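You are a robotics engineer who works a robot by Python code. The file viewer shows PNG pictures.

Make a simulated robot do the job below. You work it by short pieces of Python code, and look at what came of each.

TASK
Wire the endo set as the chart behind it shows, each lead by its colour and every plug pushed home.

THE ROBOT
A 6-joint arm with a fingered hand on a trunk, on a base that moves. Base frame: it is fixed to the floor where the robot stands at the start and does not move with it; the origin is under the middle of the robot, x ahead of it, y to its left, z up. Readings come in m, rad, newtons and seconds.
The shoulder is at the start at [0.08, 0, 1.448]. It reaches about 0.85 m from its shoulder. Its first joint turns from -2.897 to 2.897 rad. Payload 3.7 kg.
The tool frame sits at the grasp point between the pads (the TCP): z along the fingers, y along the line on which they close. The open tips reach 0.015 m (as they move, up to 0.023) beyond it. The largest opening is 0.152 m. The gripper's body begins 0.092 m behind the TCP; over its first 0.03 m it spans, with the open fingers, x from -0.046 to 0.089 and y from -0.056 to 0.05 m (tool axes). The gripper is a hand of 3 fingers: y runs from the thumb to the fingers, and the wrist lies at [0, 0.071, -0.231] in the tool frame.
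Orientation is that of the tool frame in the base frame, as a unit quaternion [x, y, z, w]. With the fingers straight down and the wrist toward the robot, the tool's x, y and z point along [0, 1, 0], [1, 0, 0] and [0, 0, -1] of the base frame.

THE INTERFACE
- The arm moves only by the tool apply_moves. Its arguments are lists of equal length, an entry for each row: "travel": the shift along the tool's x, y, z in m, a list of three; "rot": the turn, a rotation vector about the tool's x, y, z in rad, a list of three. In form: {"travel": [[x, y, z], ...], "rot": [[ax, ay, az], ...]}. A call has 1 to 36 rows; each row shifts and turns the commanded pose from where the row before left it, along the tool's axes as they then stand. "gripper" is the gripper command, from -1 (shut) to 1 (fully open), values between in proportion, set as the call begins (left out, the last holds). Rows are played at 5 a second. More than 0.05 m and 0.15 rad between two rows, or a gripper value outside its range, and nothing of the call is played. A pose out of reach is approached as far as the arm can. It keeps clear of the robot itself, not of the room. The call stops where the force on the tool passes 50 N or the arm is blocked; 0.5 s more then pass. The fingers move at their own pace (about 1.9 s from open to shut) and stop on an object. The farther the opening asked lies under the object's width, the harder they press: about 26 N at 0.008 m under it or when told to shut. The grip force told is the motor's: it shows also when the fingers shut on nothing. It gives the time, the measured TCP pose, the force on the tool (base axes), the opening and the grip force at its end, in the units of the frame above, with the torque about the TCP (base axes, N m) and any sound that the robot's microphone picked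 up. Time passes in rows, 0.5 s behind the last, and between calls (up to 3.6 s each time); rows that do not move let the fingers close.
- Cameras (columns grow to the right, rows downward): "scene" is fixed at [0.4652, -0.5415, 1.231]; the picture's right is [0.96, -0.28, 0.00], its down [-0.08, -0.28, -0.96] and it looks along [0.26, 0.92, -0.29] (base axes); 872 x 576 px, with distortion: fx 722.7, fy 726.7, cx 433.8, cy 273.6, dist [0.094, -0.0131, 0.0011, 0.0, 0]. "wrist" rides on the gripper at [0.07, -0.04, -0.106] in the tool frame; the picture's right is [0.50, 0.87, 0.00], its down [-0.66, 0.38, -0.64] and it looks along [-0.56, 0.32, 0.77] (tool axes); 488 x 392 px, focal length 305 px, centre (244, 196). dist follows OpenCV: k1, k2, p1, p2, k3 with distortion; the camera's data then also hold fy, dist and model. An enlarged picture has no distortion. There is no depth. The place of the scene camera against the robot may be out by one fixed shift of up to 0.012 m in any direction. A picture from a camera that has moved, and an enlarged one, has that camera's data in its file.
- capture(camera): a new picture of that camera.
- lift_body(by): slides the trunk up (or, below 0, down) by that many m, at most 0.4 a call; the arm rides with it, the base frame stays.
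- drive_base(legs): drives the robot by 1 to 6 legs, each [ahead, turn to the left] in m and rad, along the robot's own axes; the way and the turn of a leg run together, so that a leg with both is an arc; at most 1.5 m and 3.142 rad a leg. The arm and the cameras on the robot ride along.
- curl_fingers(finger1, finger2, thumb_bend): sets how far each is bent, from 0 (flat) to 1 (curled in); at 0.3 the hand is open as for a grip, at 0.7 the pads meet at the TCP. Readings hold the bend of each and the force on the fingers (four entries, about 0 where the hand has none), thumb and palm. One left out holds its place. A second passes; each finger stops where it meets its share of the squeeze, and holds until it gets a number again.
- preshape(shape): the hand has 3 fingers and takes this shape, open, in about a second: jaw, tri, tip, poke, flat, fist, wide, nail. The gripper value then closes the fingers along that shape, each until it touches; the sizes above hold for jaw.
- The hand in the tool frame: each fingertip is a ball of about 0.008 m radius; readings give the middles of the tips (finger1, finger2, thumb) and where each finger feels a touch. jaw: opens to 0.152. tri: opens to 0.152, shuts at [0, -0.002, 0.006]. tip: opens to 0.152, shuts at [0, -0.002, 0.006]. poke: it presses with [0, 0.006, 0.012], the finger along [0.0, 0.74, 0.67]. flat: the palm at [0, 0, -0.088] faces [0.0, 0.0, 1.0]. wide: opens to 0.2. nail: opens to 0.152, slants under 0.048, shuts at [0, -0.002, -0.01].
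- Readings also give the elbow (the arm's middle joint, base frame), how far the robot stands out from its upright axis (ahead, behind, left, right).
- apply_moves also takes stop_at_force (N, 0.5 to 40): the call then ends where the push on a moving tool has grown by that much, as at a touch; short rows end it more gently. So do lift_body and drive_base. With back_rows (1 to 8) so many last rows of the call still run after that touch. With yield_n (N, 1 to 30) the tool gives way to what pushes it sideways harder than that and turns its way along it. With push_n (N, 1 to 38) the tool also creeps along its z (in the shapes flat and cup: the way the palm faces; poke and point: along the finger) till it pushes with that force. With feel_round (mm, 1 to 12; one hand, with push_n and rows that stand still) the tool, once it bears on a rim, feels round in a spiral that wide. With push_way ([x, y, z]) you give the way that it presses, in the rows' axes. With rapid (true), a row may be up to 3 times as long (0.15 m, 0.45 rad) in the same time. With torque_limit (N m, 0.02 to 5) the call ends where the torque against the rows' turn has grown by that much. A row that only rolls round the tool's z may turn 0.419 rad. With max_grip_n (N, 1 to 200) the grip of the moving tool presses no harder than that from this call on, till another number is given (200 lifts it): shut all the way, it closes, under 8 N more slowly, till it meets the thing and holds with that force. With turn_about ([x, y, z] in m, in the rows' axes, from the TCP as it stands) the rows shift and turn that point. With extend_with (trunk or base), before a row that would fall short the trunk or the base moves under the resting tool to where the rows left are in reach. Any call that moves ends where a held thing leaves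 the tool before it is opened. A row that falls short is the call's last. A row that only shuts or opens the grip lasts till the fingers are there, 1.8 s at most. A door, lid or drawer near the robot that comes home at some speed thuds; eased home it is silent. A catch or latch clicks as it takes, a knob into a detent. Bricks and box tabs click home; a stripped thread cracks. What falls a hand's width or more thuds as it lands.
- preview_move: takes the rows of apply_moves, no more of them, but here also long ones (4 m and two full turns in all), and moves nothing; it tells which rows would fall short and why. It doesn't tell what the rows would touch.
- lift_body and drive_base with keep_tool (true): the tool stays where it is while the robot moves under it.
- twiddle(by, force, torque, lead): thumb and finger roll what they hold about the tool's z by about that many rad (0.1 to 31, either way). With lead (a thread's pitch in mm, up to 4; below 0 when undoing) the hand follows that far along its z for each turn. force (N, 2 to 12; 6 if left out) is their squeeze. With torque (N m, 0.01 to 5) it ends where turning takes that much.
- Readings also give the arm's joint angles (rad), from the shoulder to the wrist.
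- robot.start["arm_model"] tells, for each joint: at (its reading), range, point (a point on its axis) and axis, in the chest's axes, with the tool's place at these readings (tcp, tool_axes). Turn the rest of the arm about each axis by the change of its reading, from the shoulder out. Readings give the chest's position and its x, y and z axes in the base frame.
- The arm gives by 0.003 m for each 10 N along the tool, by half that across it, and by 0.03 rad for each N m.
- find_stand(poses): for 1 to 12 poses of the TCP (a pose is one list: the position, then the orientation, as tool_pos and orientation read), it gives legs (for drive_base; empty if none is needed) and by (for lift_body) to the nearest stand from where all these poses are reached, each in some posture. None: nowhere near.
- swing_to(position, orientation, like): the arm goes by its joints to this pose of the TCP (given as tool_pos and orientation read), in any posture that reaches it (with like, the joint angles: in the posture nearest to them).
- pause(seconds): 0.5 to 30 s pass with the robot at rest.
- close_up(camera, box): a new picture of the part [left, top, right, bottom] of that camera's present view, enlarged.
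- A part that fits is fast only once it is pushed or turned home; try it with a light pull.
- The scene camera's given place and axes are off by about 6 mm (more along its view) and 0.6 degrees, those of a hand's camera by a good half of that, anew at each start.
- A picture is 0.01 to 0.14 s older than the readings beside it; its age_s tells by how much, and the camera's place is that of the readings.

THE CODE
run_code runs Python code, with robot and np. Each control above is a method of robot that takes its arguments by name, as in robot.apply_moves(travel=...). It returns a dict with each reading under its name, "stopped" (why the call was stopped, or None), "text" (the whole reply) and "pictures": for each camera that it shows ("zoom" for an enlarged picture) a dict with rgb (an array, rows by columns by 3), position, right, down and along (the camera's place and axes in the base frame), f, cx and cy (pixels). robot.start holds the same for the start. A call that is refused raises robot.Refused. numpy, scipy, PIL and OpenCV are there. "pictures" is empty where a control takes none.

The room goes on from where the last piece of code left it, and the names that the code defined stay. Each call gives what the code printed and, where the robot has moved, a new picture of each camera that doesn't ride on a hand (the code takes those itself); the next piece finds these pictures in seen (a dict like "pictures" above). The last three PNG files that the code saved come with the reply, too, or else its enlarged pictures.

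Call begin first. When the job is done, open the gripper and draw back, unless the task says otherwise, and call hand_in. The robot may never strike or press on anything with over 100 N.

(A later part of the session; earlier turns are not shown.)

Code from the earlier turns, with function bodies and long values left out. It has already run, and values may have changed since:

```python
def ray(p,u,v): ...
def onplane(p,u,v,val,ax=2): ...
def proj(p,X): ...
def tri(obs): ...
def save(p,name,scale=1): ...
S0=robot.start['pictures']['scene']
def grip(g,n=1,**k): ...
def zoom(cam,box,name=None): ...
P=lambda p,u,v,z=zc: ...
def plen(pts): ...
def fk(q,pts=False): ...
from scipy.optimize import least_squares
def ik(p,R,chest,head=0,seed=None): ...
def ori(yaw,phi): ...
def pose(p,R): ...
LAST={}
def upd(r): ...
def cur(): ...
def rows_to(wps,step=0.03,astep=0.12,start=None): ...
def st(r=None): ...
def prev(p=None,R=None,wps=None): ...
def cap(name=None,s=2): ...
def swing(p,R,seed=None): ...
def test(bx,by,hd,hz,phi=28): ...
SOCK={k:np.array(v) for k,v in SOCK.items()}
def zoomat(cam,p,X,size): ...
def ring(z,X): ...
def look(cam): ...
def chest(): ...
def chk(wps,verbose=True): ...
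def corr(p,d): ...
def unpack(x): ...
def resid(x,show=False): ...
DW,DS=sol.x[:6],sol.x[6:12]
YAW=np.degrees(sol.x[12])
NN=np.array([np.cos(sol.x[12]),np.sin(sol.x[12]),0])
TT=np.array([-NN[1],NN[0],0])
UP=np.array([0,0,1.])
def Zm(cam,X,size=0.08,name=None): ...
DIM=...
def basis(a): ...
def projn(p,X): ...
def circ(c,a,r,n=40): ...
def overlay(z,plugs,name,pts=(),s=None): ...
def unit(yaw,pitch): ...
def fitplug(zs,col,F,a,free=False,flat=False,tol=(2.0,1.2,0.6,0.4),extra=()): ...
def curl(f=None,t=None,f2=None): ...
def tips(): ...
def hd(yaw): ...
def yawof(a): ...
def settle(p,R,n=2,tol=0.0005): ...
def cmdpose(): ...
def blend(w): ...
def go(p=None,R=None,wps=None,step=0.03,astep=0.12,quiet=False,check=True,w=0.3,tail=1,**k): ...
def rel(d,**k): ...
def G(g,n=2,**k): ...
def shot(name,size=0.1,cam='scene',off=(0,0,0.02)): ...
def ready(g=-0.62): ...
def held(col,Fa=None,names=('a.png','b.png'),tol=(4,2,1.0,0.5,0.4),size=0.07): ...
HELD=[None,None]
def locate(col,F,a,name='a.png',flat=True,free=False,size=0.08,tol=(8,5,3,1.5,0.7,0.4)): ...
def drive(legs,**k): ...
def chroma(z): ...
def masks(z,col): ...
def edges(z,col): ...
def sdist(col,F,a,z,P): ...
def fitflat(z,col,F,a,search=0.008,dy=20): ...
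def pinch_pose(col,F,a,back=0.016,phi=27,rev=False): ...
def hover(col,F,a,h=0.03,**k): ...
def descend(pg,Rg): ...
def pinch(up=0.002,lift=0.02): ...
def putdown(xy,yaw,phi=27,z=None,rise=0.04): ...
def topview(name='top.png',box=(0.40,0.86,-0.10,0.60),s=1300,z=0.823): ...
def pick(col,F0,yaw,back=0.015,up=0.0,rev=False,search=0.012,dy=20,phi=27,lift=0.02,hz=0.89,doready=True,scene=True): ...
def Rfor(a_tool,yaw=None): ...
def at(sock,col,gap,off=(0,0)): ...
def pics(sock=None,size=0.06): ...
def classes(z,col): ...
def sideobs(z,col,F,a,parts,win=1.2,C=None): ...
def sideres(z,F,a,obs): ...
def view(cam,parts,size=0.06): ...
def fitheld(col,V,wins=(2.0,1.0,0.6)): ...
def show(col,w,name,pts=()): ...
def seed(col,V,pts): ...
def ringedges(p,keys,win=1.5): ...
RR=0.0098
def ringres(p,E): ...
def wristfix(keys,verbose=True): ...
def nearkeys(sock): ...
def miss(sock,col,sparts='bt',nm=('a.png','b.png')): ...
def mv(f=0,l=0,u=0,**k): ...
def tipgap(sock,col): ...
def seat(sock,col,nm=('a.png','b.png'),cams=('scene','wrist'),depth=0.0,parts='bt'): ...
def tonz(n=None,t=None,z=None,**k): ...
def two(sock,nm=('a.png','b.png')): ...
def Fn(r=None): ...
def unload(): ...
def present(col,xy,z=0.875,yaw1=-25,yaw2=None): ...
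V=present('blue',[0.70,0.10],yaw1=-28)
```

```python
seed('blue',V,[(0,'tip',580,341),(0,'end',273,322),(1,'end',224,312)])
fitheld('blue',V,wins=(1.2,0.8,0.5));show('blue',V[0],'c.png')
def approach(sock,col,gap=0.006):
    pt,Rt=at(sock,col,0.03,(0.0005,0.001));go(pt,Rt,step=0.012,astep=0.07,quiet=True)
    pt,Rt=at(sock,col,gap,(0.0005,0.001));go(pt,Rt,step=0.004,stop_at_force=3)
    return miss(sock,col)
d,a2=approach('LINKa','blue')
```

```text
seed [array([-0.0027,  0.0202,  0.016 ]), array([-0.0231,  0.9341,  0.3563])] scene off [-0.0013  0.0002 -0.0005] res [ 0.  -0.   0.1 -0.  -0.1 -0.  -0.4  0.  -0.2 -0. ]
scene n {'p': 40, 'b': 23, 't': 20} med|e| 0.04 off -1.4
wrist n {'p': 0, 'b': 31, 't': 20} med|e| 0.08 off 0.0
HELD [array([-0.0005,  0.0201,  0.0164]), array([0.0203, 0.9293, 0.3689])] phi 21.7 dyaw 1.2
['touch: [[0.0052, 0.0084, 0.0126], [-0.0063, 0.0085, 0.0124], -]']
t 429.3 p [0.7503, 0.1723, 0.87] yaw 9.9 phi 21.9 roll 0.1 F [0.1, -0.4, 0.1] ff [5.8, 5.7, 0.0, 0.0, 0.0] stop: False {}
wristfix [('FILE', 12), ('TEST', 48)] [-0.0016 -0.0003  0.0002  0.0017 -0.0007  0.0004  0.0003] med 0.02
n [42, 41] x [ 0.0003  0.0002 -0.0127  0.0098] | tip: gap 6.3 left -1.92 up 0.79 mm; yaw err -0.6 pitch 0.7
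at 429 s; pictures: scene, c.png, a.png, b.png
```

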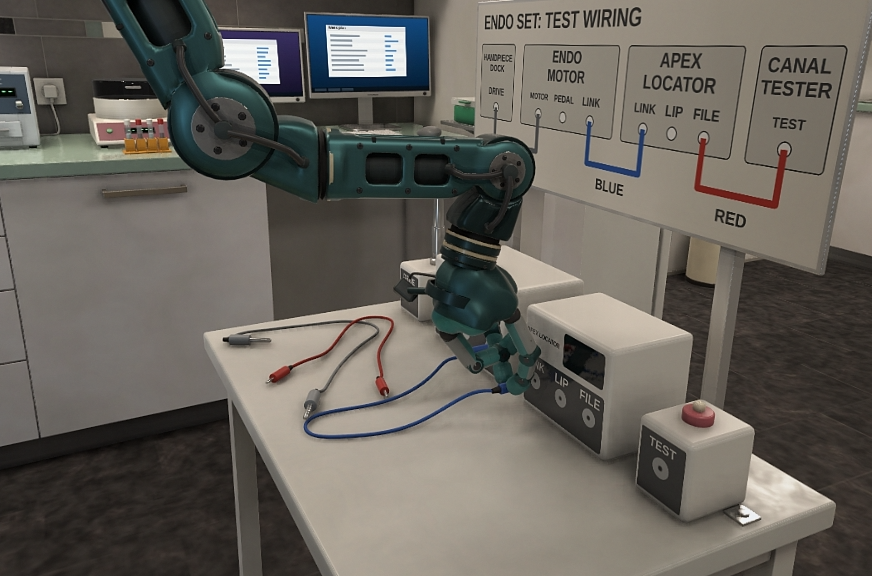

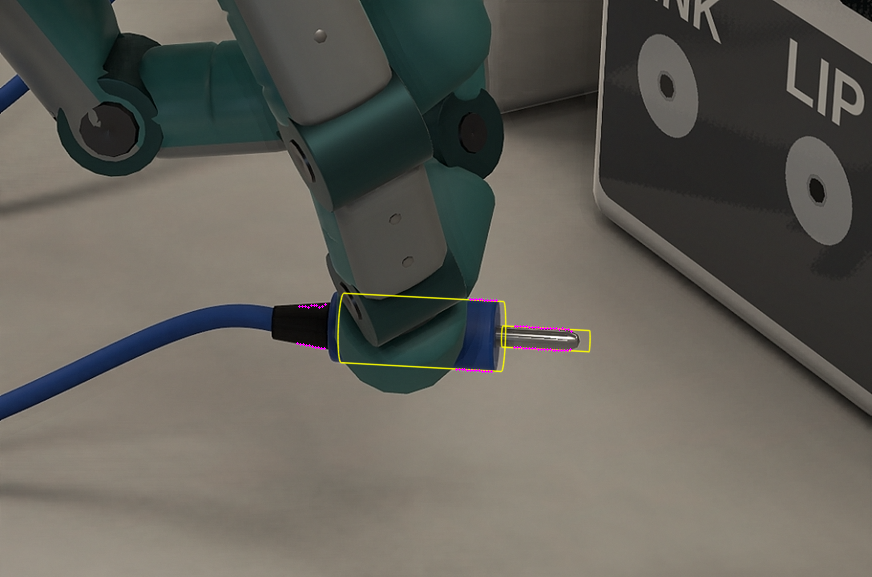

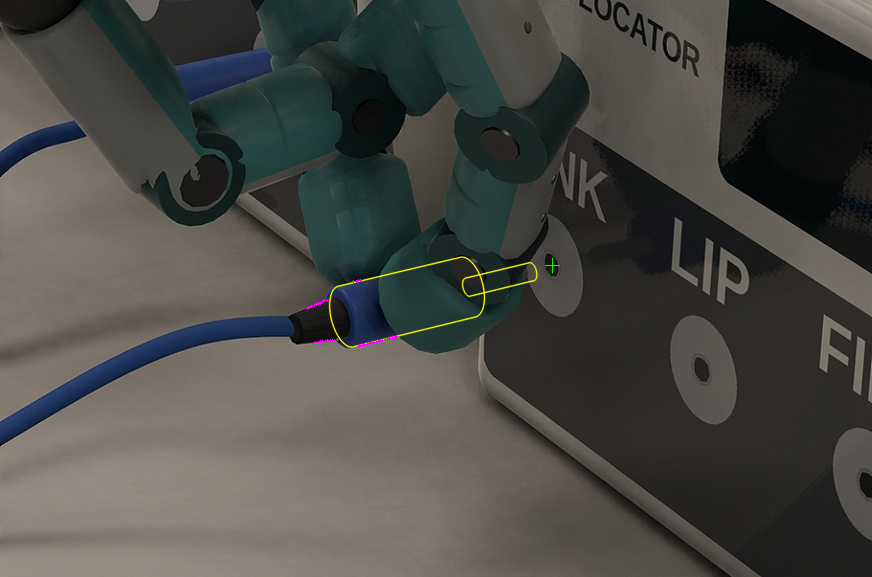

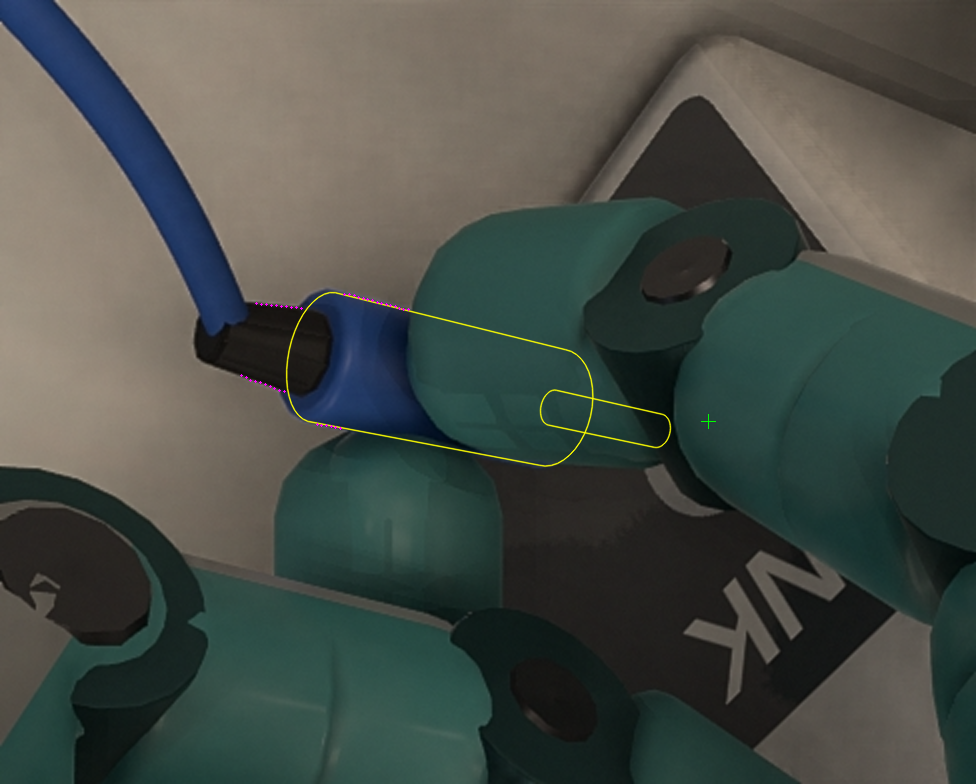

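```python
def wristfix(keys,verbose=True):
    base=corr(robot.capture(camera='wrist')['pictures']['wrist'],DW);H,W=base['rgb'].shape[:2];Zs=[]
    for k in keys:
        if (SOCK[k]-base['position'])@base['along']<0.03: continue
        u,v=projn(base,SOCK[k])[0]
        if 0<u<W and 0<v<H: Zs.append((k,corr(zoomat('wrist',base,SOCK[k],0.04),DW)))
    x=np.zeros(7)
    for win in (2.5,1.2,0.6,0.5):
        Es=[(z,ringedges(corr(z,x[:6]),[k],win)) for k,z in Zs];Es=[(z,E) for z,E in Es if len(E)>=4]
        if not Es: continue
        f=lambda x:np.concatenate([(ringres(corr(z,x[:6]),E)-RR-x[6])*1000 for z,E in Es]+[x[:3]/0.001*0.15,x[3:6]/0.002*0.15,[x[6]/0.00005*0.15]])
        o=least_squares(f,x,x_scale=1e-3,loss='soft_l1',f_scale=0.15);x=o.x
    if verbose: print('wristfix',[(E[0][0],len(E)) for z,E in Es],x)
    return x[:6]
RR=0.0101
mv(2.5,1.6,-0.4)
d,a2=miss('LINKa','blue')
```

```text
pos n,t,z 772.1 27.3 870.7 F n,t,z 0.1 0.3 -0.5 ff [5.7, 5.7, 0.0] ['touch: [[0.0055, 0.0088, 0.0126], [-0.0063, 0.0075, 0.0123], -]']
wristfix [('LINKa', 12), ('FILE', 17), ('TEST', 48)] [-0.0012  0.0004 -0.0005  0.0005 -0.0003 -0.      0.    ]
n [39, 35] x [ 0.0007 -0.002  -0.0069  0.0017] | tip: gap 3.5 left -0.33 up 0.26 mm; yaw err -0.4 pitch 0.3
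at 430 s; pictures: scene, a.png, b.png
```

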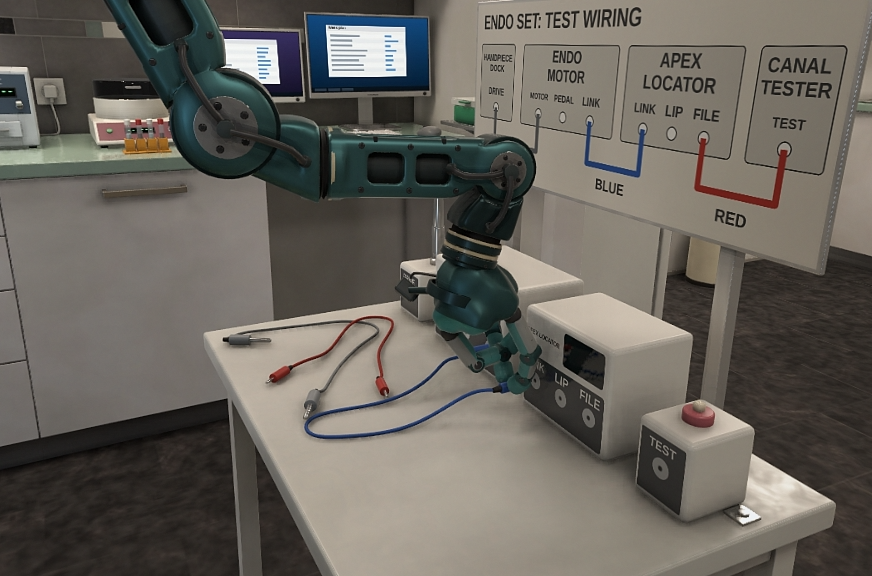

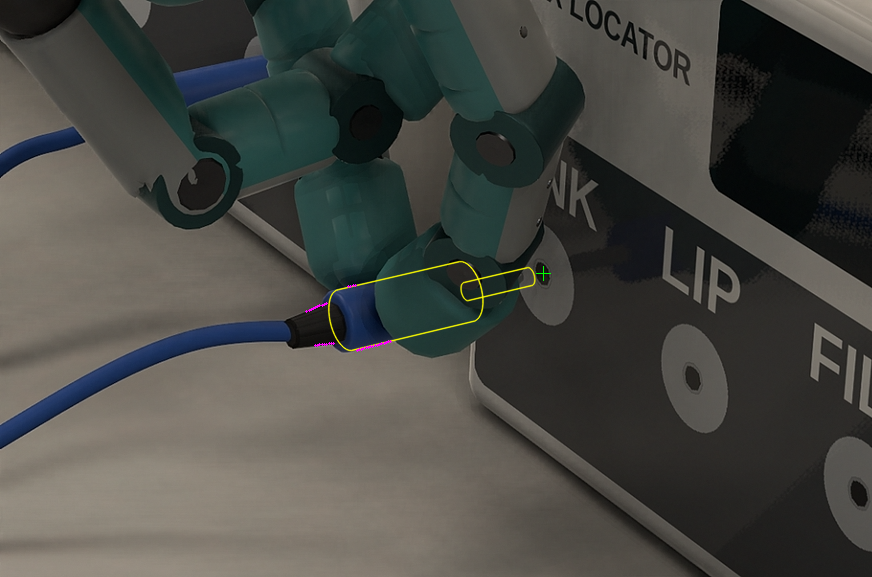

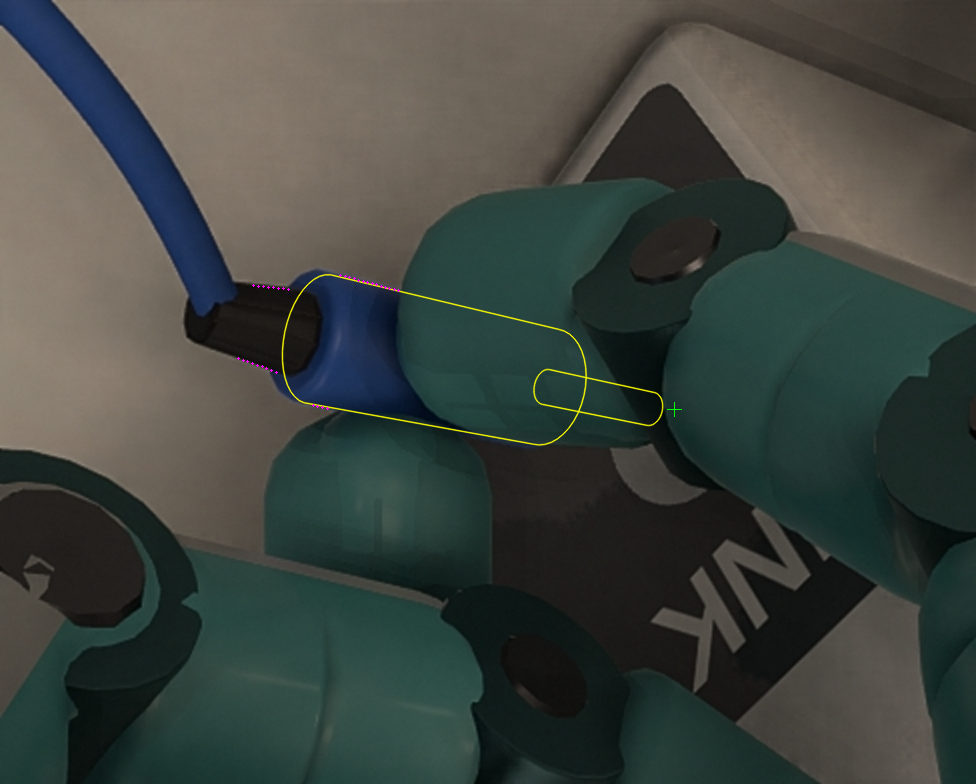

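```python
def side():
    f=Fn();c=lambda v:float(np.clip(v*0.35,-0.8,0.8)) if abs(v)>0.7 else 0.0
    return c(f[1]),c(f[2])
def feed(sock,col,depth,fmax=5.5,stepmm=2.0,n=25):
    for i in range(n):
        g=tipgap(sock,col);l,u=side() if g<-2.5 else (0,0)
        r=mv(stepmm,l,u,tail=4,stop_at_force=6);g=tipgap(sock,col);print('    gap %.1f'%g)
        if r['bad'] or g<-depth or Fn()[0]<-fmax or (g>-2.5 and Fn()[0]<-2.8): break
    return g
mv(1,0.3,-0.2)
feed('LINKa','blue',11)
d,a2=miss('LINKa','blue')
```

```text
pos n,t,z 773.1 29.3 869.8 F n,t,z 0.1 0.4 0.3 ff [5.7, 5.6, 0.0] ['touch: [[0.0057, 0.0073, 0.0125], [-0.0056, 0.0078, 0.0124], -]']
pos n,t,z 775.4 29.8 869.2 F n,t,z 0.2 0.0 -0.3 ff [5.7, 5.6, 0.0] ['touch: [[0.006, 0.0077, 0.0119], [-0.0062, 0.0081, 0.012], -]']
    gap -1.0
pos n,t,z 776.7 29.0 870.0 F n,t,z -0.2 -0.1 -0.1 ff [5.7, 5.7, 0.0] ['touch: [[0.0051, 0.008, 0.0124], [-0.0061, 0.0077, 0.0115], -]']
    gap -2.4
pos n,t,z 778.2 27.7 869.1 F n,t,z 0.2 -0.1 -0.3 ff [5.8, 5.8, 0.1] ['touch: [[0.0057, 0.0075, 0.013], [-0.0068, 0.0083, 0.0119], -]']
    gap -3.8
pos n,t,z 780.6 28.8 870.6 F n,t,z -0.8 -0.5 -0.6 ff [6.1, 6.8, 0.1] ['touch: [[0.0055, 0.007, 0.0118], [-0.0052, 0.008, 0.0124], -]']
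    gap -6.2
pos n,t,z 780.4 28.1 869.4 F n,t,z -2.9 -0.0 -0.6 ff [6.7, 7.0, 0.0] ['touch: [[0.0047, 0.0071, 0.0122], [-0.0063, 0.0075, 0.0119], -]']
    gap -6.0
pos n,t,z 783.8 29.1 869.2 F n,t,z -3.0 -0.1 -0.3 ff [6.9, 7.4, 0.0] ['touch: [[0.0055, 0.0086, 0.0128], [-0.0057, 0.0074, 0.0122], -]']
    gap -9.4
pos n,t,z 784.5 28.5 869.8 F n,t,z -3.0 -0.2 0.8 ff [6.3, 6.5, 0.0] ['touch: [[0.0059, 0.0079, 0.0128], [-0.0056, 0.0091, 0.0125], -]']
    gap -10.1
pos n,t,z 786.4 29.3 871.6 F n,t,z -4.1 -0.5 2.2 ff [7.2, 7.2, 0.1] ['touch: [[0.0048, 0.0077, 0.0132], [-0.0062, 0.0089, 0.0133], -]']
    gap -12.0
wristfix [('LINKa', 10), ('FILE', 35), ('TEST', 35)] [-0.0007 -0.      0.001   0.0011  0.0011 -0.0006  0.    ]
n [31, 29] x [-0.0006 -0.0038  0.0197  0.0544] | tip: gap -12.0 left 1.31 up 0.33 mm; yaw err 1.2 pitch 3.2
at 442 s; pictures: scene, a.png, b.png
```

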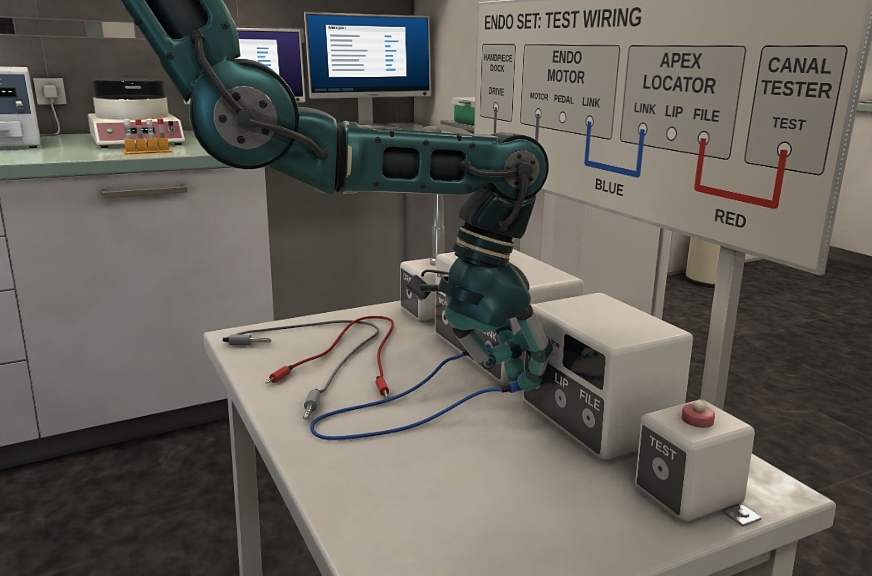

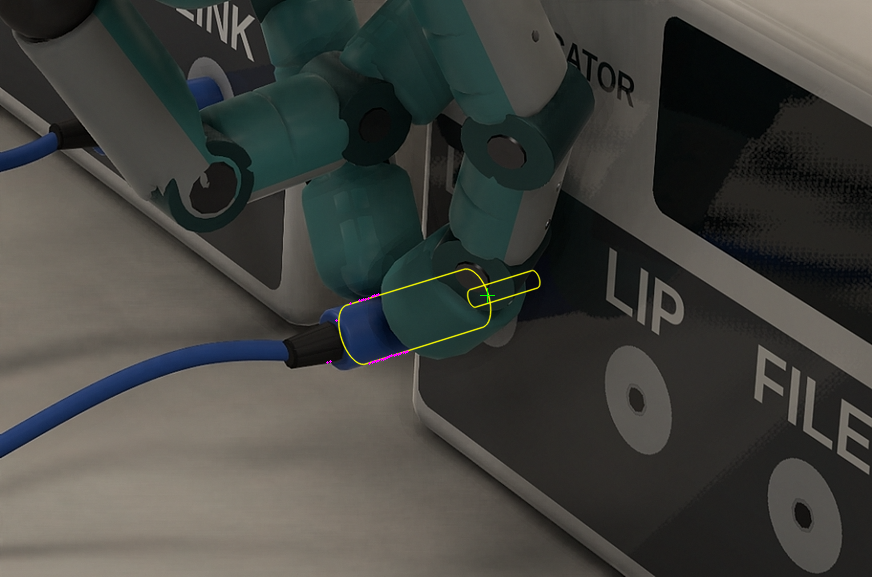

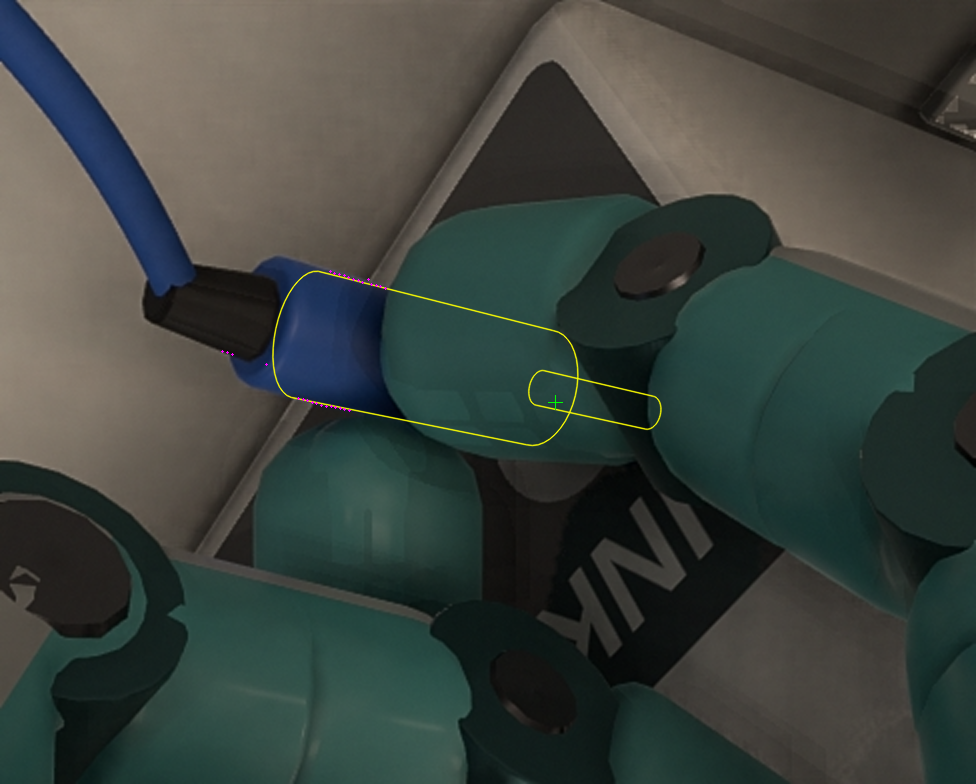

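```python
def letgo(col):
    f=Fn();mv(max(-4,f[0]*0.6),0,0,tail=2)
    curl(0.65 if col!='grey' else 0.635)
    upd(robot.pause(seconds=0.5))
    r=mv(-14,0,0,step=0.002)
    if r['bad']: mv(-10,0,0,step=0.002)
def behind(sock,col,Fs,As,phi=22):
    R=ori(YAW,phi);c=Fs-As*(DIM[col]['L']+0.0095);c=c+(SOCK[sock]-Fs)*[0,0,0]+UP*0.5*(SOCK[sock][2]-c[2])
    go(c-R@np.array([0,0.005,0.0085])+TT*0.0005,R,step=0.003,quiet=True,tail=2);st()
    curl(0.68);curl(0.70)
letgo('blue');Fs,As=seat('LINKa','blue')
```

```text
pos n,t,z 786.5 29.1 871.8 F n,t,z -1.4 0.3 1.9 ff [6.1, 5.9, 0.1] ['touch: [[0.0052, 0.008, 0.0129], [-0.0057, 0.0091, 0.0136], -]']
curl [0.65, 0.65, 1.0] [[0.0163, 0.0093, 0.0059], [-0.0158, 0.0091, 0.0069], [0.0003, 0.0301, -0.0402]] ff [0.0, 0.0, 0.0, 0.0, 0.1, 0.0] gf 0.1 F [-0.8, 0.5, -0.4] []
pos n,t,z 772.6 28.3 870.2 F n,t,z -0.4 0.1 0.0 ff [0.0, 0.0, 0.0] []
LINKa body gap 6.9 mm yaw -1.1 pitch 2.9 n [27, 126]
at 447 s; pictures: scene, a.png, b.png
```

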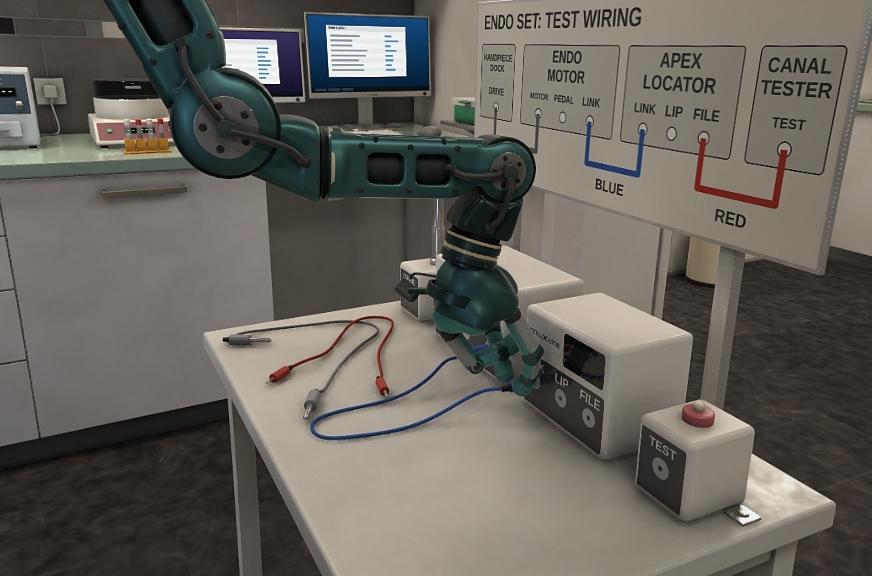

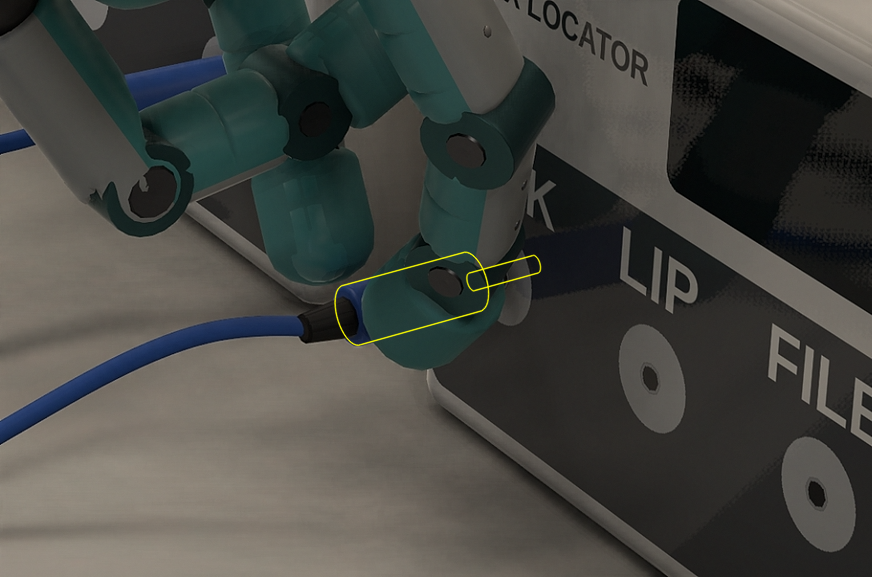

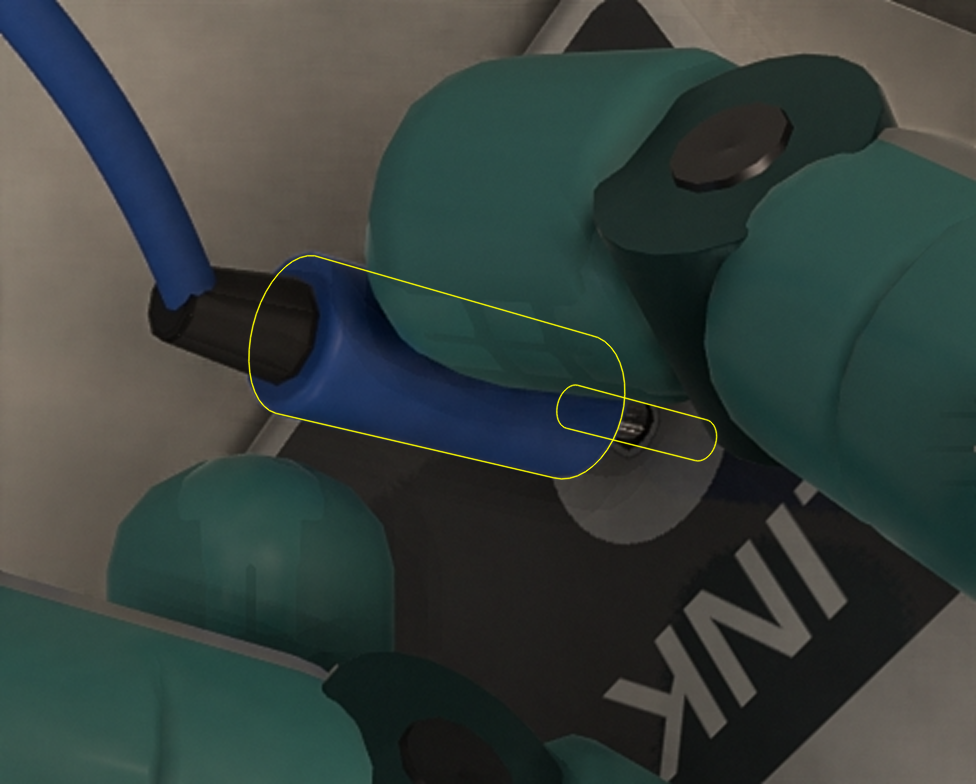

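```python
def pushhome(fmax=24,n=22):
    snapped=False
    for i in range(n):
        f=Fn();c=lambda v:float(np.clip(v*0.4,-1.0,1.0)) if abs(v)>0.6 else 0.0
        l,u=c(f[1]),c(f[2]);fw=2.0 if (f[0]>-fmax and max(abs(f[1]),abs(f[2]))<2.0) else 0.0
        if f[0]<=-fmax and l==0 and u==0: break
        r=mv(fw,l,u+0.12*fw*(f[0]<-2),tail=4)
        if 'heard' in r['text']: snapped=True;break
        if r['bad']: break
    return snapped
def finish(sock,col):
    for i in range(4):
        if Fn()[0]<-14: break
        mv(2.5,0,0.2,tail=3)
    unload();curl(0.63);mv(-10,0,10,step=0.004);mv(-15,0,25,step=0.006,w=0.5)
    return seat(sock,col,cams=('scene',))
behind('LINKa','blue',Fs,As);upd(robot.pause(seconds=0.6))
s=pushhome();print('snapped',s)
if s: finish('LINKa','blue')
else: two('LINKa')
```

```text
t 448.2 p [0.7432, 0.1721, 0.8663] yaw 11.0 phi 22.4 roll -0.0 F [0.15, -0.25, -0.27] ff [0.0, 0.0, 0.0, 0.0, 0.0] stop: None {}
curl [0.67, 0.68, 1.0] [[0.011, 0.006, 0.0075], [-0.0109, 0.0063, 0.0058], [0.0003, 0.0301, -0.0402]] ff [0.0, 0.0, 0.0, 0.1, 0.0, 0.0] gf 0.1 F [0.3, 0.8, -0.5] []
curl [0.7, 0.7, 1.0] [[0.0084, 0.0049, 0.0061], [-0.0077, 0.0048, 0.0069], [-0.0004, 0.0289, -0.0436]] ff [3.6, 4.0, 0.0, 0.0, 0.1, 0.1] gf 3.9 F [1.7, -0.3, 0.3] ['touch: [[0.0034, 0.0043, 0.0083], [-0.0019, 0.0044, 0.0102], -]']
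pos n,t,z 763.5 27.1 865.8 F n,t,z -0.2 0.4 1.0 ff [4.1, 4.0, 0.0] ['touch: [[0.0033, 0.0039, 0.0088], [-0.0026, 0.004, 0.0099], -]']
pos n,t,z 764.1 27.3 865.8 F n,t,z -3.6 -0.0 0.4 ff [4.6, 4.7, 0.0] ['touch: [[0.0025, 0.0044, 0.0086], [-0.0027, 0.0034, 0.0087], -]']
pos n,t,z 765.5 27.6 866.1 F n,t,z -5.3 0.3 -0.0 ff [5.1, 5.0, 0.0] ['touch: [[0.0027, 0.0044, 0.0095], [-0.0027, 0.0043, 0.0093], -]']
pos n,t,z 765.5 27.8 866.0 F n,t,z -8.2 0.4 0.5 ff [5.6, 5.6, 0.0] ['touch: [[0.0034, 0.0048, 0.0089], [-0.0037, 0.0047, 0.009], -]']
pos n,t,z 767.1 28.1 868.0 F n,t,z -8.7 0.2 1.8 ff [6.5, 6.9, 0.1] ['touch: [[0.0024, 0.0038, 0.0121], [-0.0034, 0.0061, 0.0142], -]']
pos n,t,z 767.5 28.1 867.5 F n,t,z -10.1 -0.6 1.8 ff [7.4, 8.2, 0.0] ['touch: [[0.003, 0.0054, 0.012], [-0.0043, 0.0075, 0.0141], -]']
pos n,t,z 767.5 27.7 867.9 F n,t,z -11.9 0.2 0.7 ff [9.2, 8.8, 0.0] ['touch: [[0.0034, 0.006, 0.0124], [-0.0037, 0.0071, 0.0148], -]']
pos n,t,z 771.8 27.3 868.1 F n,t,z -11.2 0.3 -0.4 ff [10.1, 5.7, 0.0] ['touch: [[0.005, 0.0068, 0.0142], [-0.0036, 0.0048, 0.012], -]', 'heard: snap']
snapped True
pos n,t,z 773.5 27.8 868.2 F n,t,z -12.2 0.7 0.3 ff [11.7, 7.0, 0.1] ['touch: [[0.0052, 0.0071, 0.0137], [-0.0028, 0.0053, 0.0131], -]']
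pos n,t,z 772.4 27.7 868.3 F n,t,z -14.1 0.0 0.4 ff [13.5, 9.9, 0.1] ['touch: [[0.0025, 0.0066, 0.0118], [-0.0053, 0.0078, 0.014], -]']
pos n,t,z 772.5 27.8 869.3 F n,t,z -4.3 0.7 3.3 ff [7.0, 5.1, 0.0] ['touch: [[0.0045, 0.0082, 0.0138], [-0.0014, 0.0041, 0.0125], -]']
pos n,t,z 772.3 28.3 869.3 F n,t,z -0.5 0.7 2.1 ff [3.8, 3.6, 0.0] ['touch: [[0.0032, 0.0061, 0.0142], [-0.0034, 0.0057, 0.0131], -]']
curl [0.63, 0.63, 1.0] [[0.0187, 0.0108, 0.0063], [-0.0192, 0.0116, 0.0064], [-0.0001, 0.0297, -0.0395]] ff [0.1, 0.1, 0.0, 0.1, 0.1, 0.0] gf 0.1 F [0.5, -0.4, -0.3] []
pos n,t,z 762.8 27.7 880.1 F n,t,z -0.2 0.1 -1.1 ff [0.0, 0.0, 0.0] []
pos n,t,z 745.2 27.1 903.9 F n,t,z 0.0 -0.4 0.2 ff [0.0, 0.0, 0.0] []
LINKa body gap 0.1 mm yaw -0.8 pitch 1.8 n [166]
at 472 s; pictures: scene, a.png
```

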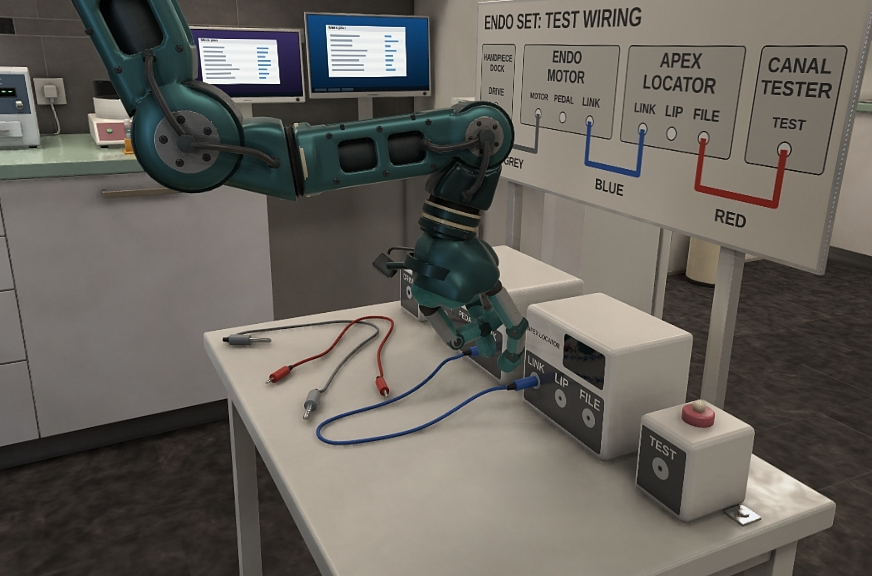

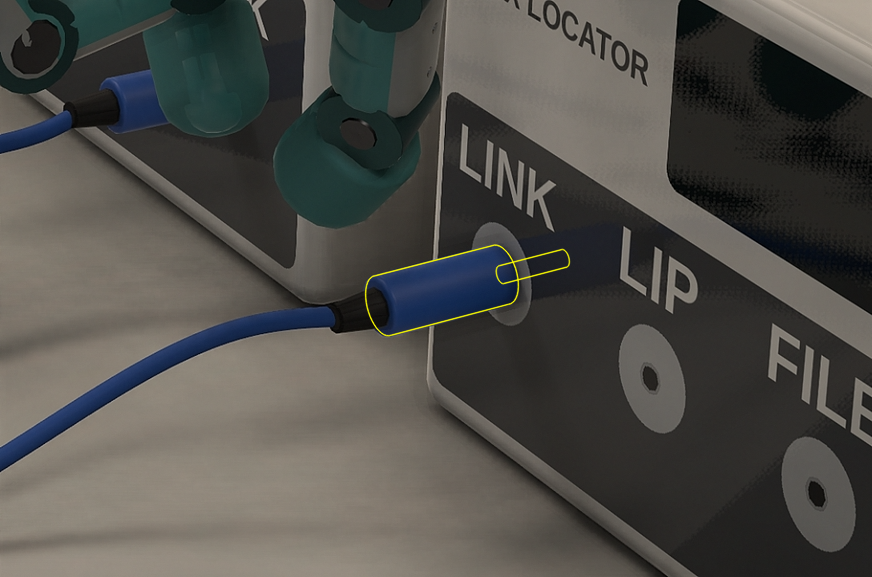

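```python
go([0.68,0.20,0.93],ori(-20,36),quiet=True);go([0.63,0.30,0.925],ori(-88,33),quiet=True)
r=pick('red',[0.634,0.268],-90,back=0.017,up=0.0006,lift=0.03,phi=29)
go(wps=[([0.635,0.28,0.92],ori(-88,32)),([0.66,0.19,0.925],ori(-70,33)),([0.70,0.10,0.915],ori(-45,32))],step=0.012,astep=0.07)
V=present('red',[0.72,0.05],yaw1=-28,z=0.88)
```

```text
flat red [0.6332 0.2652 0.8268] yaw -90.0 n 121 rms 0.21
grip -0.74 0.0193 [0.71, 0.71, 0.57] [[0.0147, 0.0091, -0.0105], [-0.0144, 0.0087, -0.0095], [-0.0008, -0.0191, -0.0101]] ff [0.0, 0.1, 0.0, 0.0, 0.1, 0.0] gf 0.1 F [0.0, 0.0, -0.2] []
curl [0.71, 0.71, 1.0] [[0.0158, 0.0082, -0.0102], [-0.0144, 0.0087, -0.0095], [0.0005, 0.0287, -0.043]] ff [0.1, 0.0, 0.1, 0.1, 0.0, 0.0] gf 0.1 F [-0.4, 0.0, 0.3] []
flat red [0.6326 0.2632 0.8268] yaw -90.0 n 176 rms 0.14
diff [-0.0006 -0.002   0.    ]
['touch: [-, [-0.0135, 0.0016, -0.0026], -]', "stopped in row 14: the force on the tool changed by as much as was asked; the commanded pose now lies on the row's line, as far along as the tool got"]
t 488.4 p [0.6331, 0.2834, 0.8175] yaw -90.1 phi 28.8 roll -0.1 F [0.7, 0.5, 0.7] ff [0.1, 0.3, 0.0, 0.0, 0.1] stop: True {}
down z 0.8175 expected 0.8172800687235315 tips z [0.8304 0.83  ]
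curl [0.71, 0.7, 1.0] [[0.0108, 0.0062, -0.0005], [-0.0112, 0.0072, -0.0007], [-0.0001, 0.0286, -0.0424]] ff [23.9, 17.0, 0.0, 0.1, 0.1, 0.1] gf 20.1 F [-0.9, 2.4, 24.4] ['touch: [[0.0078, 0.0038, 0.0072], [-0.0079, 0.0042, 0.0068], -]']
['touch: [[0.0055, 0.0051, 0.0054], [-0.0065, 0.0057, 0.0048], -]', 'stopped in row 3: the held thing left the tool; the commanded pose is now the measured one']
t 491.6 p [0.6358, 0.2875, 0.8278] yaw -90.1 phi 28.7 roll 0.5 F [-2.4, 0.7, 7.0] ff [10.0, 9.5, 0.1, 0.1, 0.0] stop: True {}
lifted [[0.0107, 0.0067, 0.0012], [-0.0119, 0.0057, 0.0011]] [10.0, 9.5] [[0.0055, 0.0051, 0.0054], [-0.0065, 0.0057, 0.0048], None]
['touch: [[0.0043, 0.0065, 0.0075], [-0.0059, 0.0053, 0.0073], -]']
t 497.1 p [0.7004, 0.0992, 0.9133] yaw -45.0 phi 31.9 roll -0.0 F [-0.6, -0.2, 0.2] ff [8.5, 8.8, 0.0, 0.1, 0.0] stop: False {}
at 499 s; pictures: scene, a.png, b.png
```

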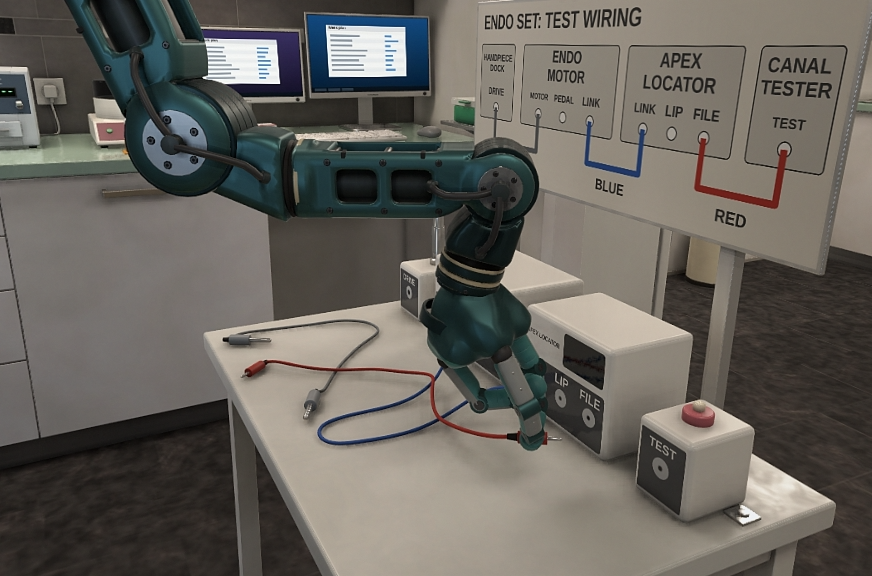

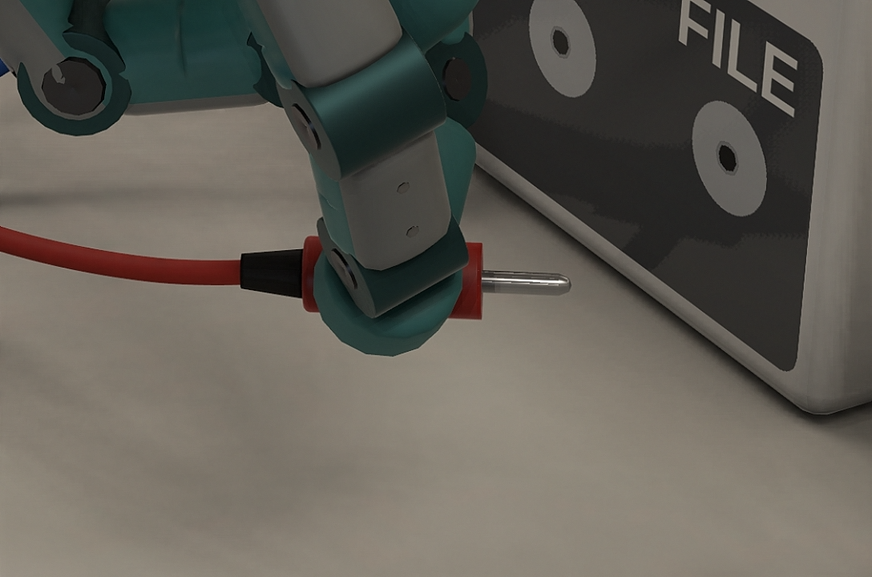

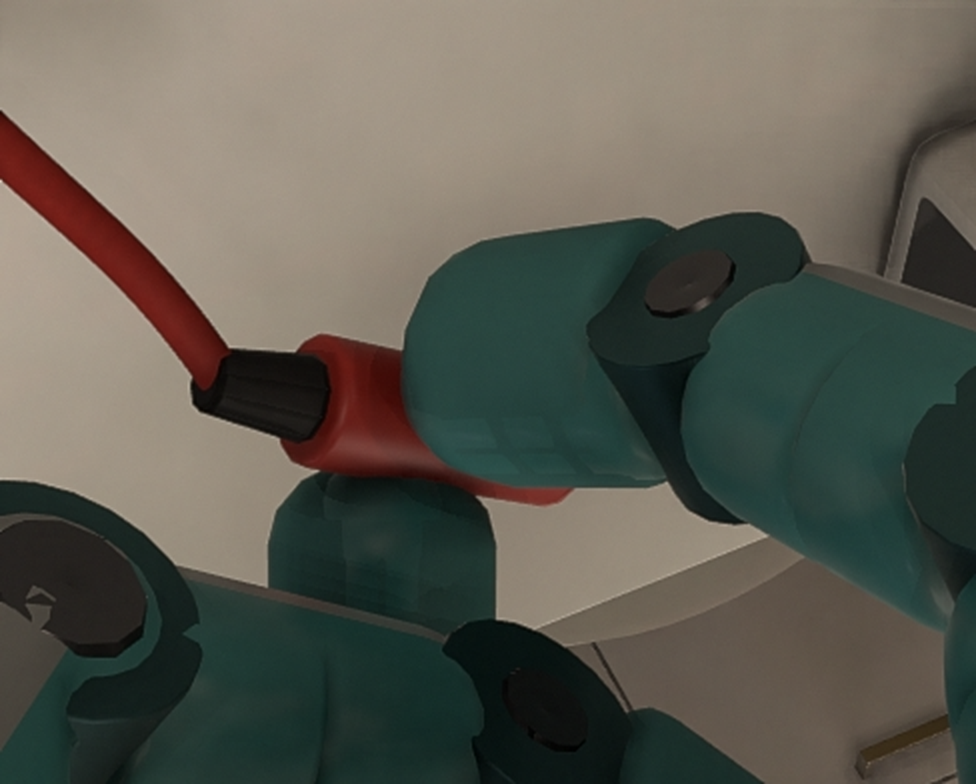

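```python
seed('red',V,[(0,'tip',572,284),(0,'end',241,271),(1,'end',208,380)])
fitheld('red',V,wins=(1.2,0.8,0.5));show('red',V[0],'c.png')
d,a2=approach('FILE','red')
mv(2.5,-d@TT*1e3,-d@UP*1e3)
d,a2=miss('FILE','red')
```

```text
seed [array([-0.005 ,  0.0214,  0.0115]), array([-0.0349,  0.9462,  0.3218])] scene off [-0.0005  0.0001 -0.0002] res [ 0.  -0.   0.  -0.  -0.  -0.  -0.1  0.  -0.1 -0.1]
scene n {'p': 40, 'b': 13, 't': 20} med|e| 0.02 off -0.9
wrist n {'p': 0, 'b': 16, 't': 10} med|e| 0.06 off 0.1
HELD [array([-0.0013,  0.021 ,  0.0129]), array([0.0757, 0.9227, 0.3781])] phi 22.3 dyaw 4.3
['touch: [[0.0051, 0.0063, 0.007], [-0.0062, 0.007, 0.0072], -]']
t 502.8 p [0.7676, 0.081, 0.8657] yaw 6.9 phi 22.1 roll 0.1 F [1.2, 0.1, -0.2] ff [8.4, 8.8, 0.0, 0.0, 0.0] stop: False {}
wristfix [('LIP', 48), ('FILE', 16), ('TEST', 7)] [-0.0002  0.0001 -0.0008  0.      0.0004 -0.0003 -0.    ]
n [33, 46] x [ 0.001  -0.0017 -0.0504  0.0303] | tip: gap 6.6 left -0.45 up 0.74 mm; yaw err -2.6 pitch 1.6
pos n,t,z 771.8 -66.2 865.5 F n,t,z -0.1 -0.3 -0.1 ff [8.4, 8.7, 0.1] ['touch: [[0.0054, 0.0062, 0.0071], [-0.0067, 0.0063, 0.0076], -]']
wristfix [('LIP', 48), ('FILE', 18), ('TEST', 16)] [-0.0001  0.0006 -0.001   0.0007 -0.0005  0.0018 -0.    ]
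n [32, 47] x [ 0.0005 -0.0033 -0.0452  0.0326] | tip: gap 3.8 left -0.46 up -0.55 mm; yaw err -2.4 pitch 1.8
at 504 s; pictures: scene, c.png, a.png, b.png
```

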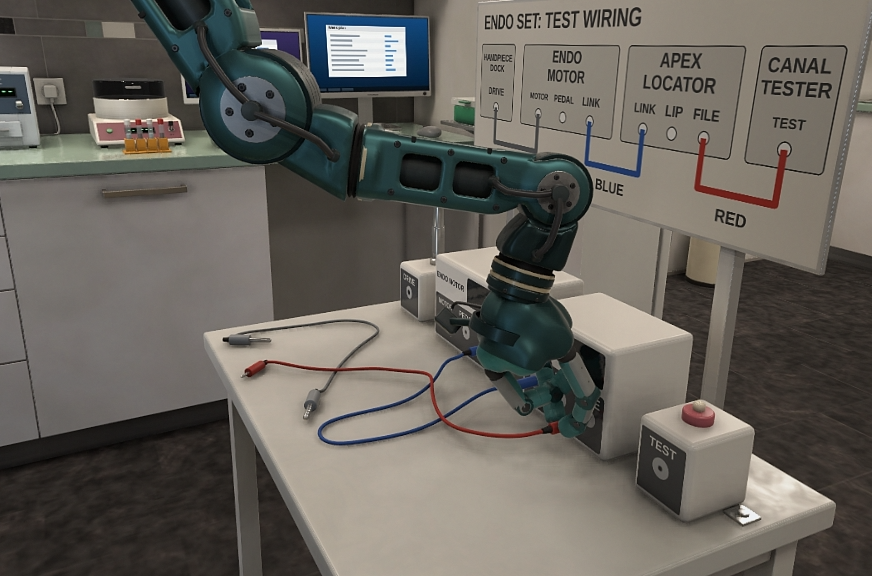

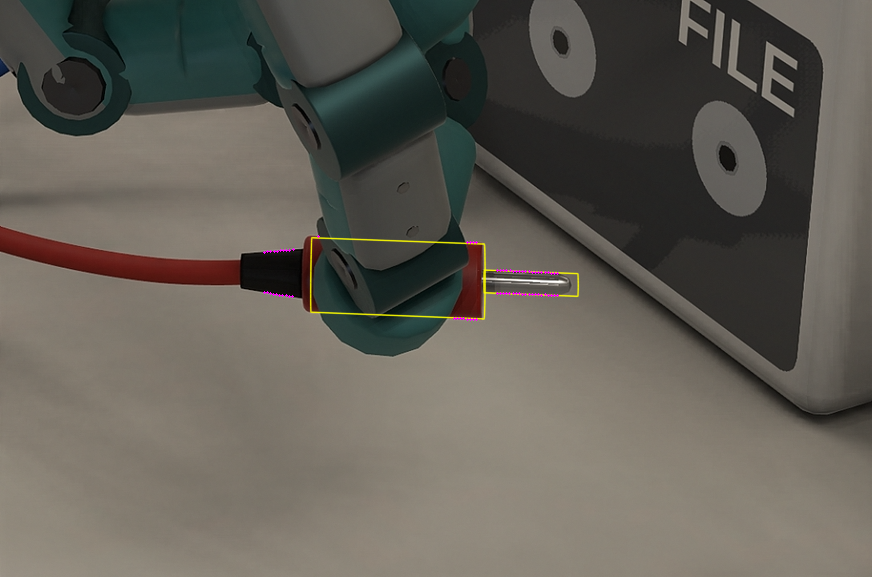

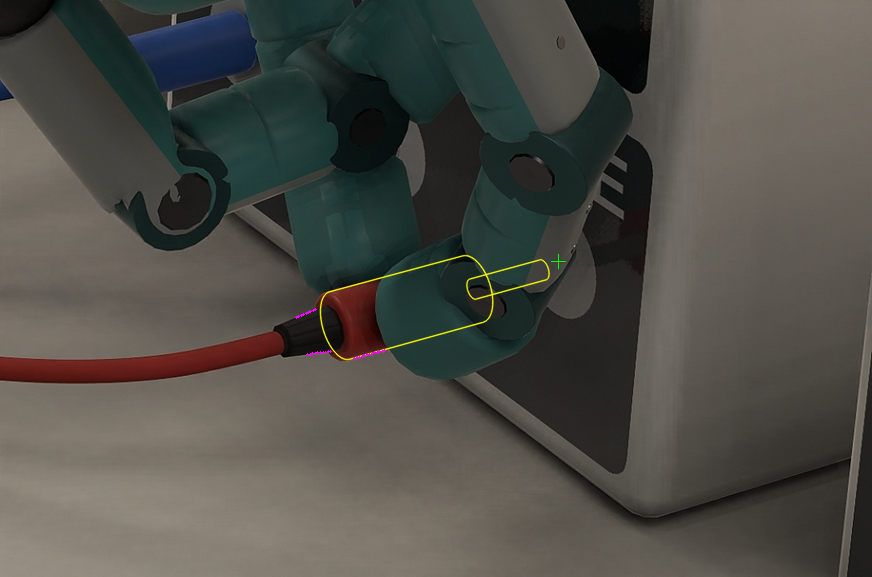

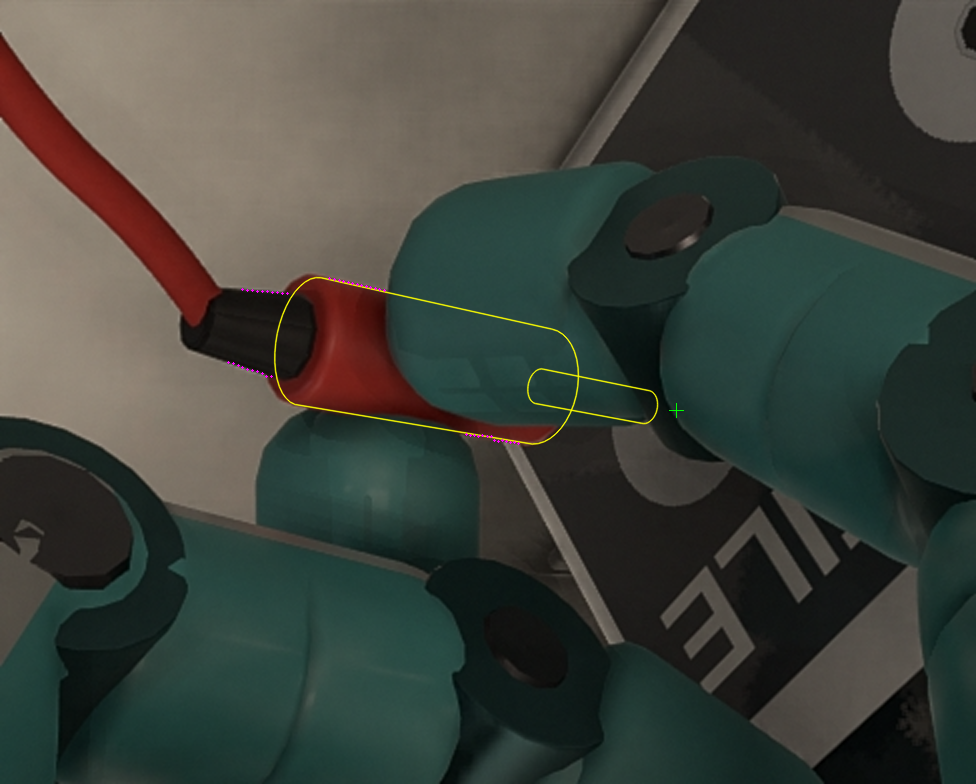

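```python
HELD[:]=[np.array([-0.0005,0.021,0.012]),np.array([0.01,0.93,0.365])/np.linalg.norm([0.01,0.93,0.365])]
V[1]=view('wrist','bt');V[0]['off']=-0.0015
fitheld('red',V,wins=(2,1.5,1.2,0.8,0.5));show('red',V[1],'c.png')
pt,Rt=at('FILE','red',0.005,(0.0005,0.0015));go(pt,Rt,step=0.002,astep=0.03,stop_at_force=3,tail=2)
d,a2=miss('FILE','red')
```

```text
scene n {'p': 40, 'b': 14, 't': 20} med|e| 0.02 off -2.2
wrist n {'p': 0, 'b': 28, 't': 12} med|e| 0.11 off 0.1
HELD [array([0.0005, 0.0208, 0.0124]), array([0.0414, 0.9317, 0.3608])] phi 21.2 dyaw 2.4
['touch: [[0.0049, 0.0064, 0.0069], [-0.0059, 0.0072, 0.008], -]']
t 504.7 p [0.7714, 0.0795, 0.8673] yaw 8.6 phi 21.1 roll 0.1 F [-0.13, 0.28, 0.12] ff [8.4, 8.7, 0.0, 0.0, 0.1] stop: False {}
wristfix [('LIP', 48), ('FILE', 15), ('TEST', 20)] [-0.0017  0.0006  0.0002  0.0004 -0.0006  0.0005 -0.    ]
n [29, 43] x [-0.0001 -0.0018 -0.0108  0.0086] | tip: gap 4.1 left -1.41 up 0.44 mm; yaw err -0.7 pitch 0.4
at 505 s; pictures: scene, c.png, a.png, b.png
```

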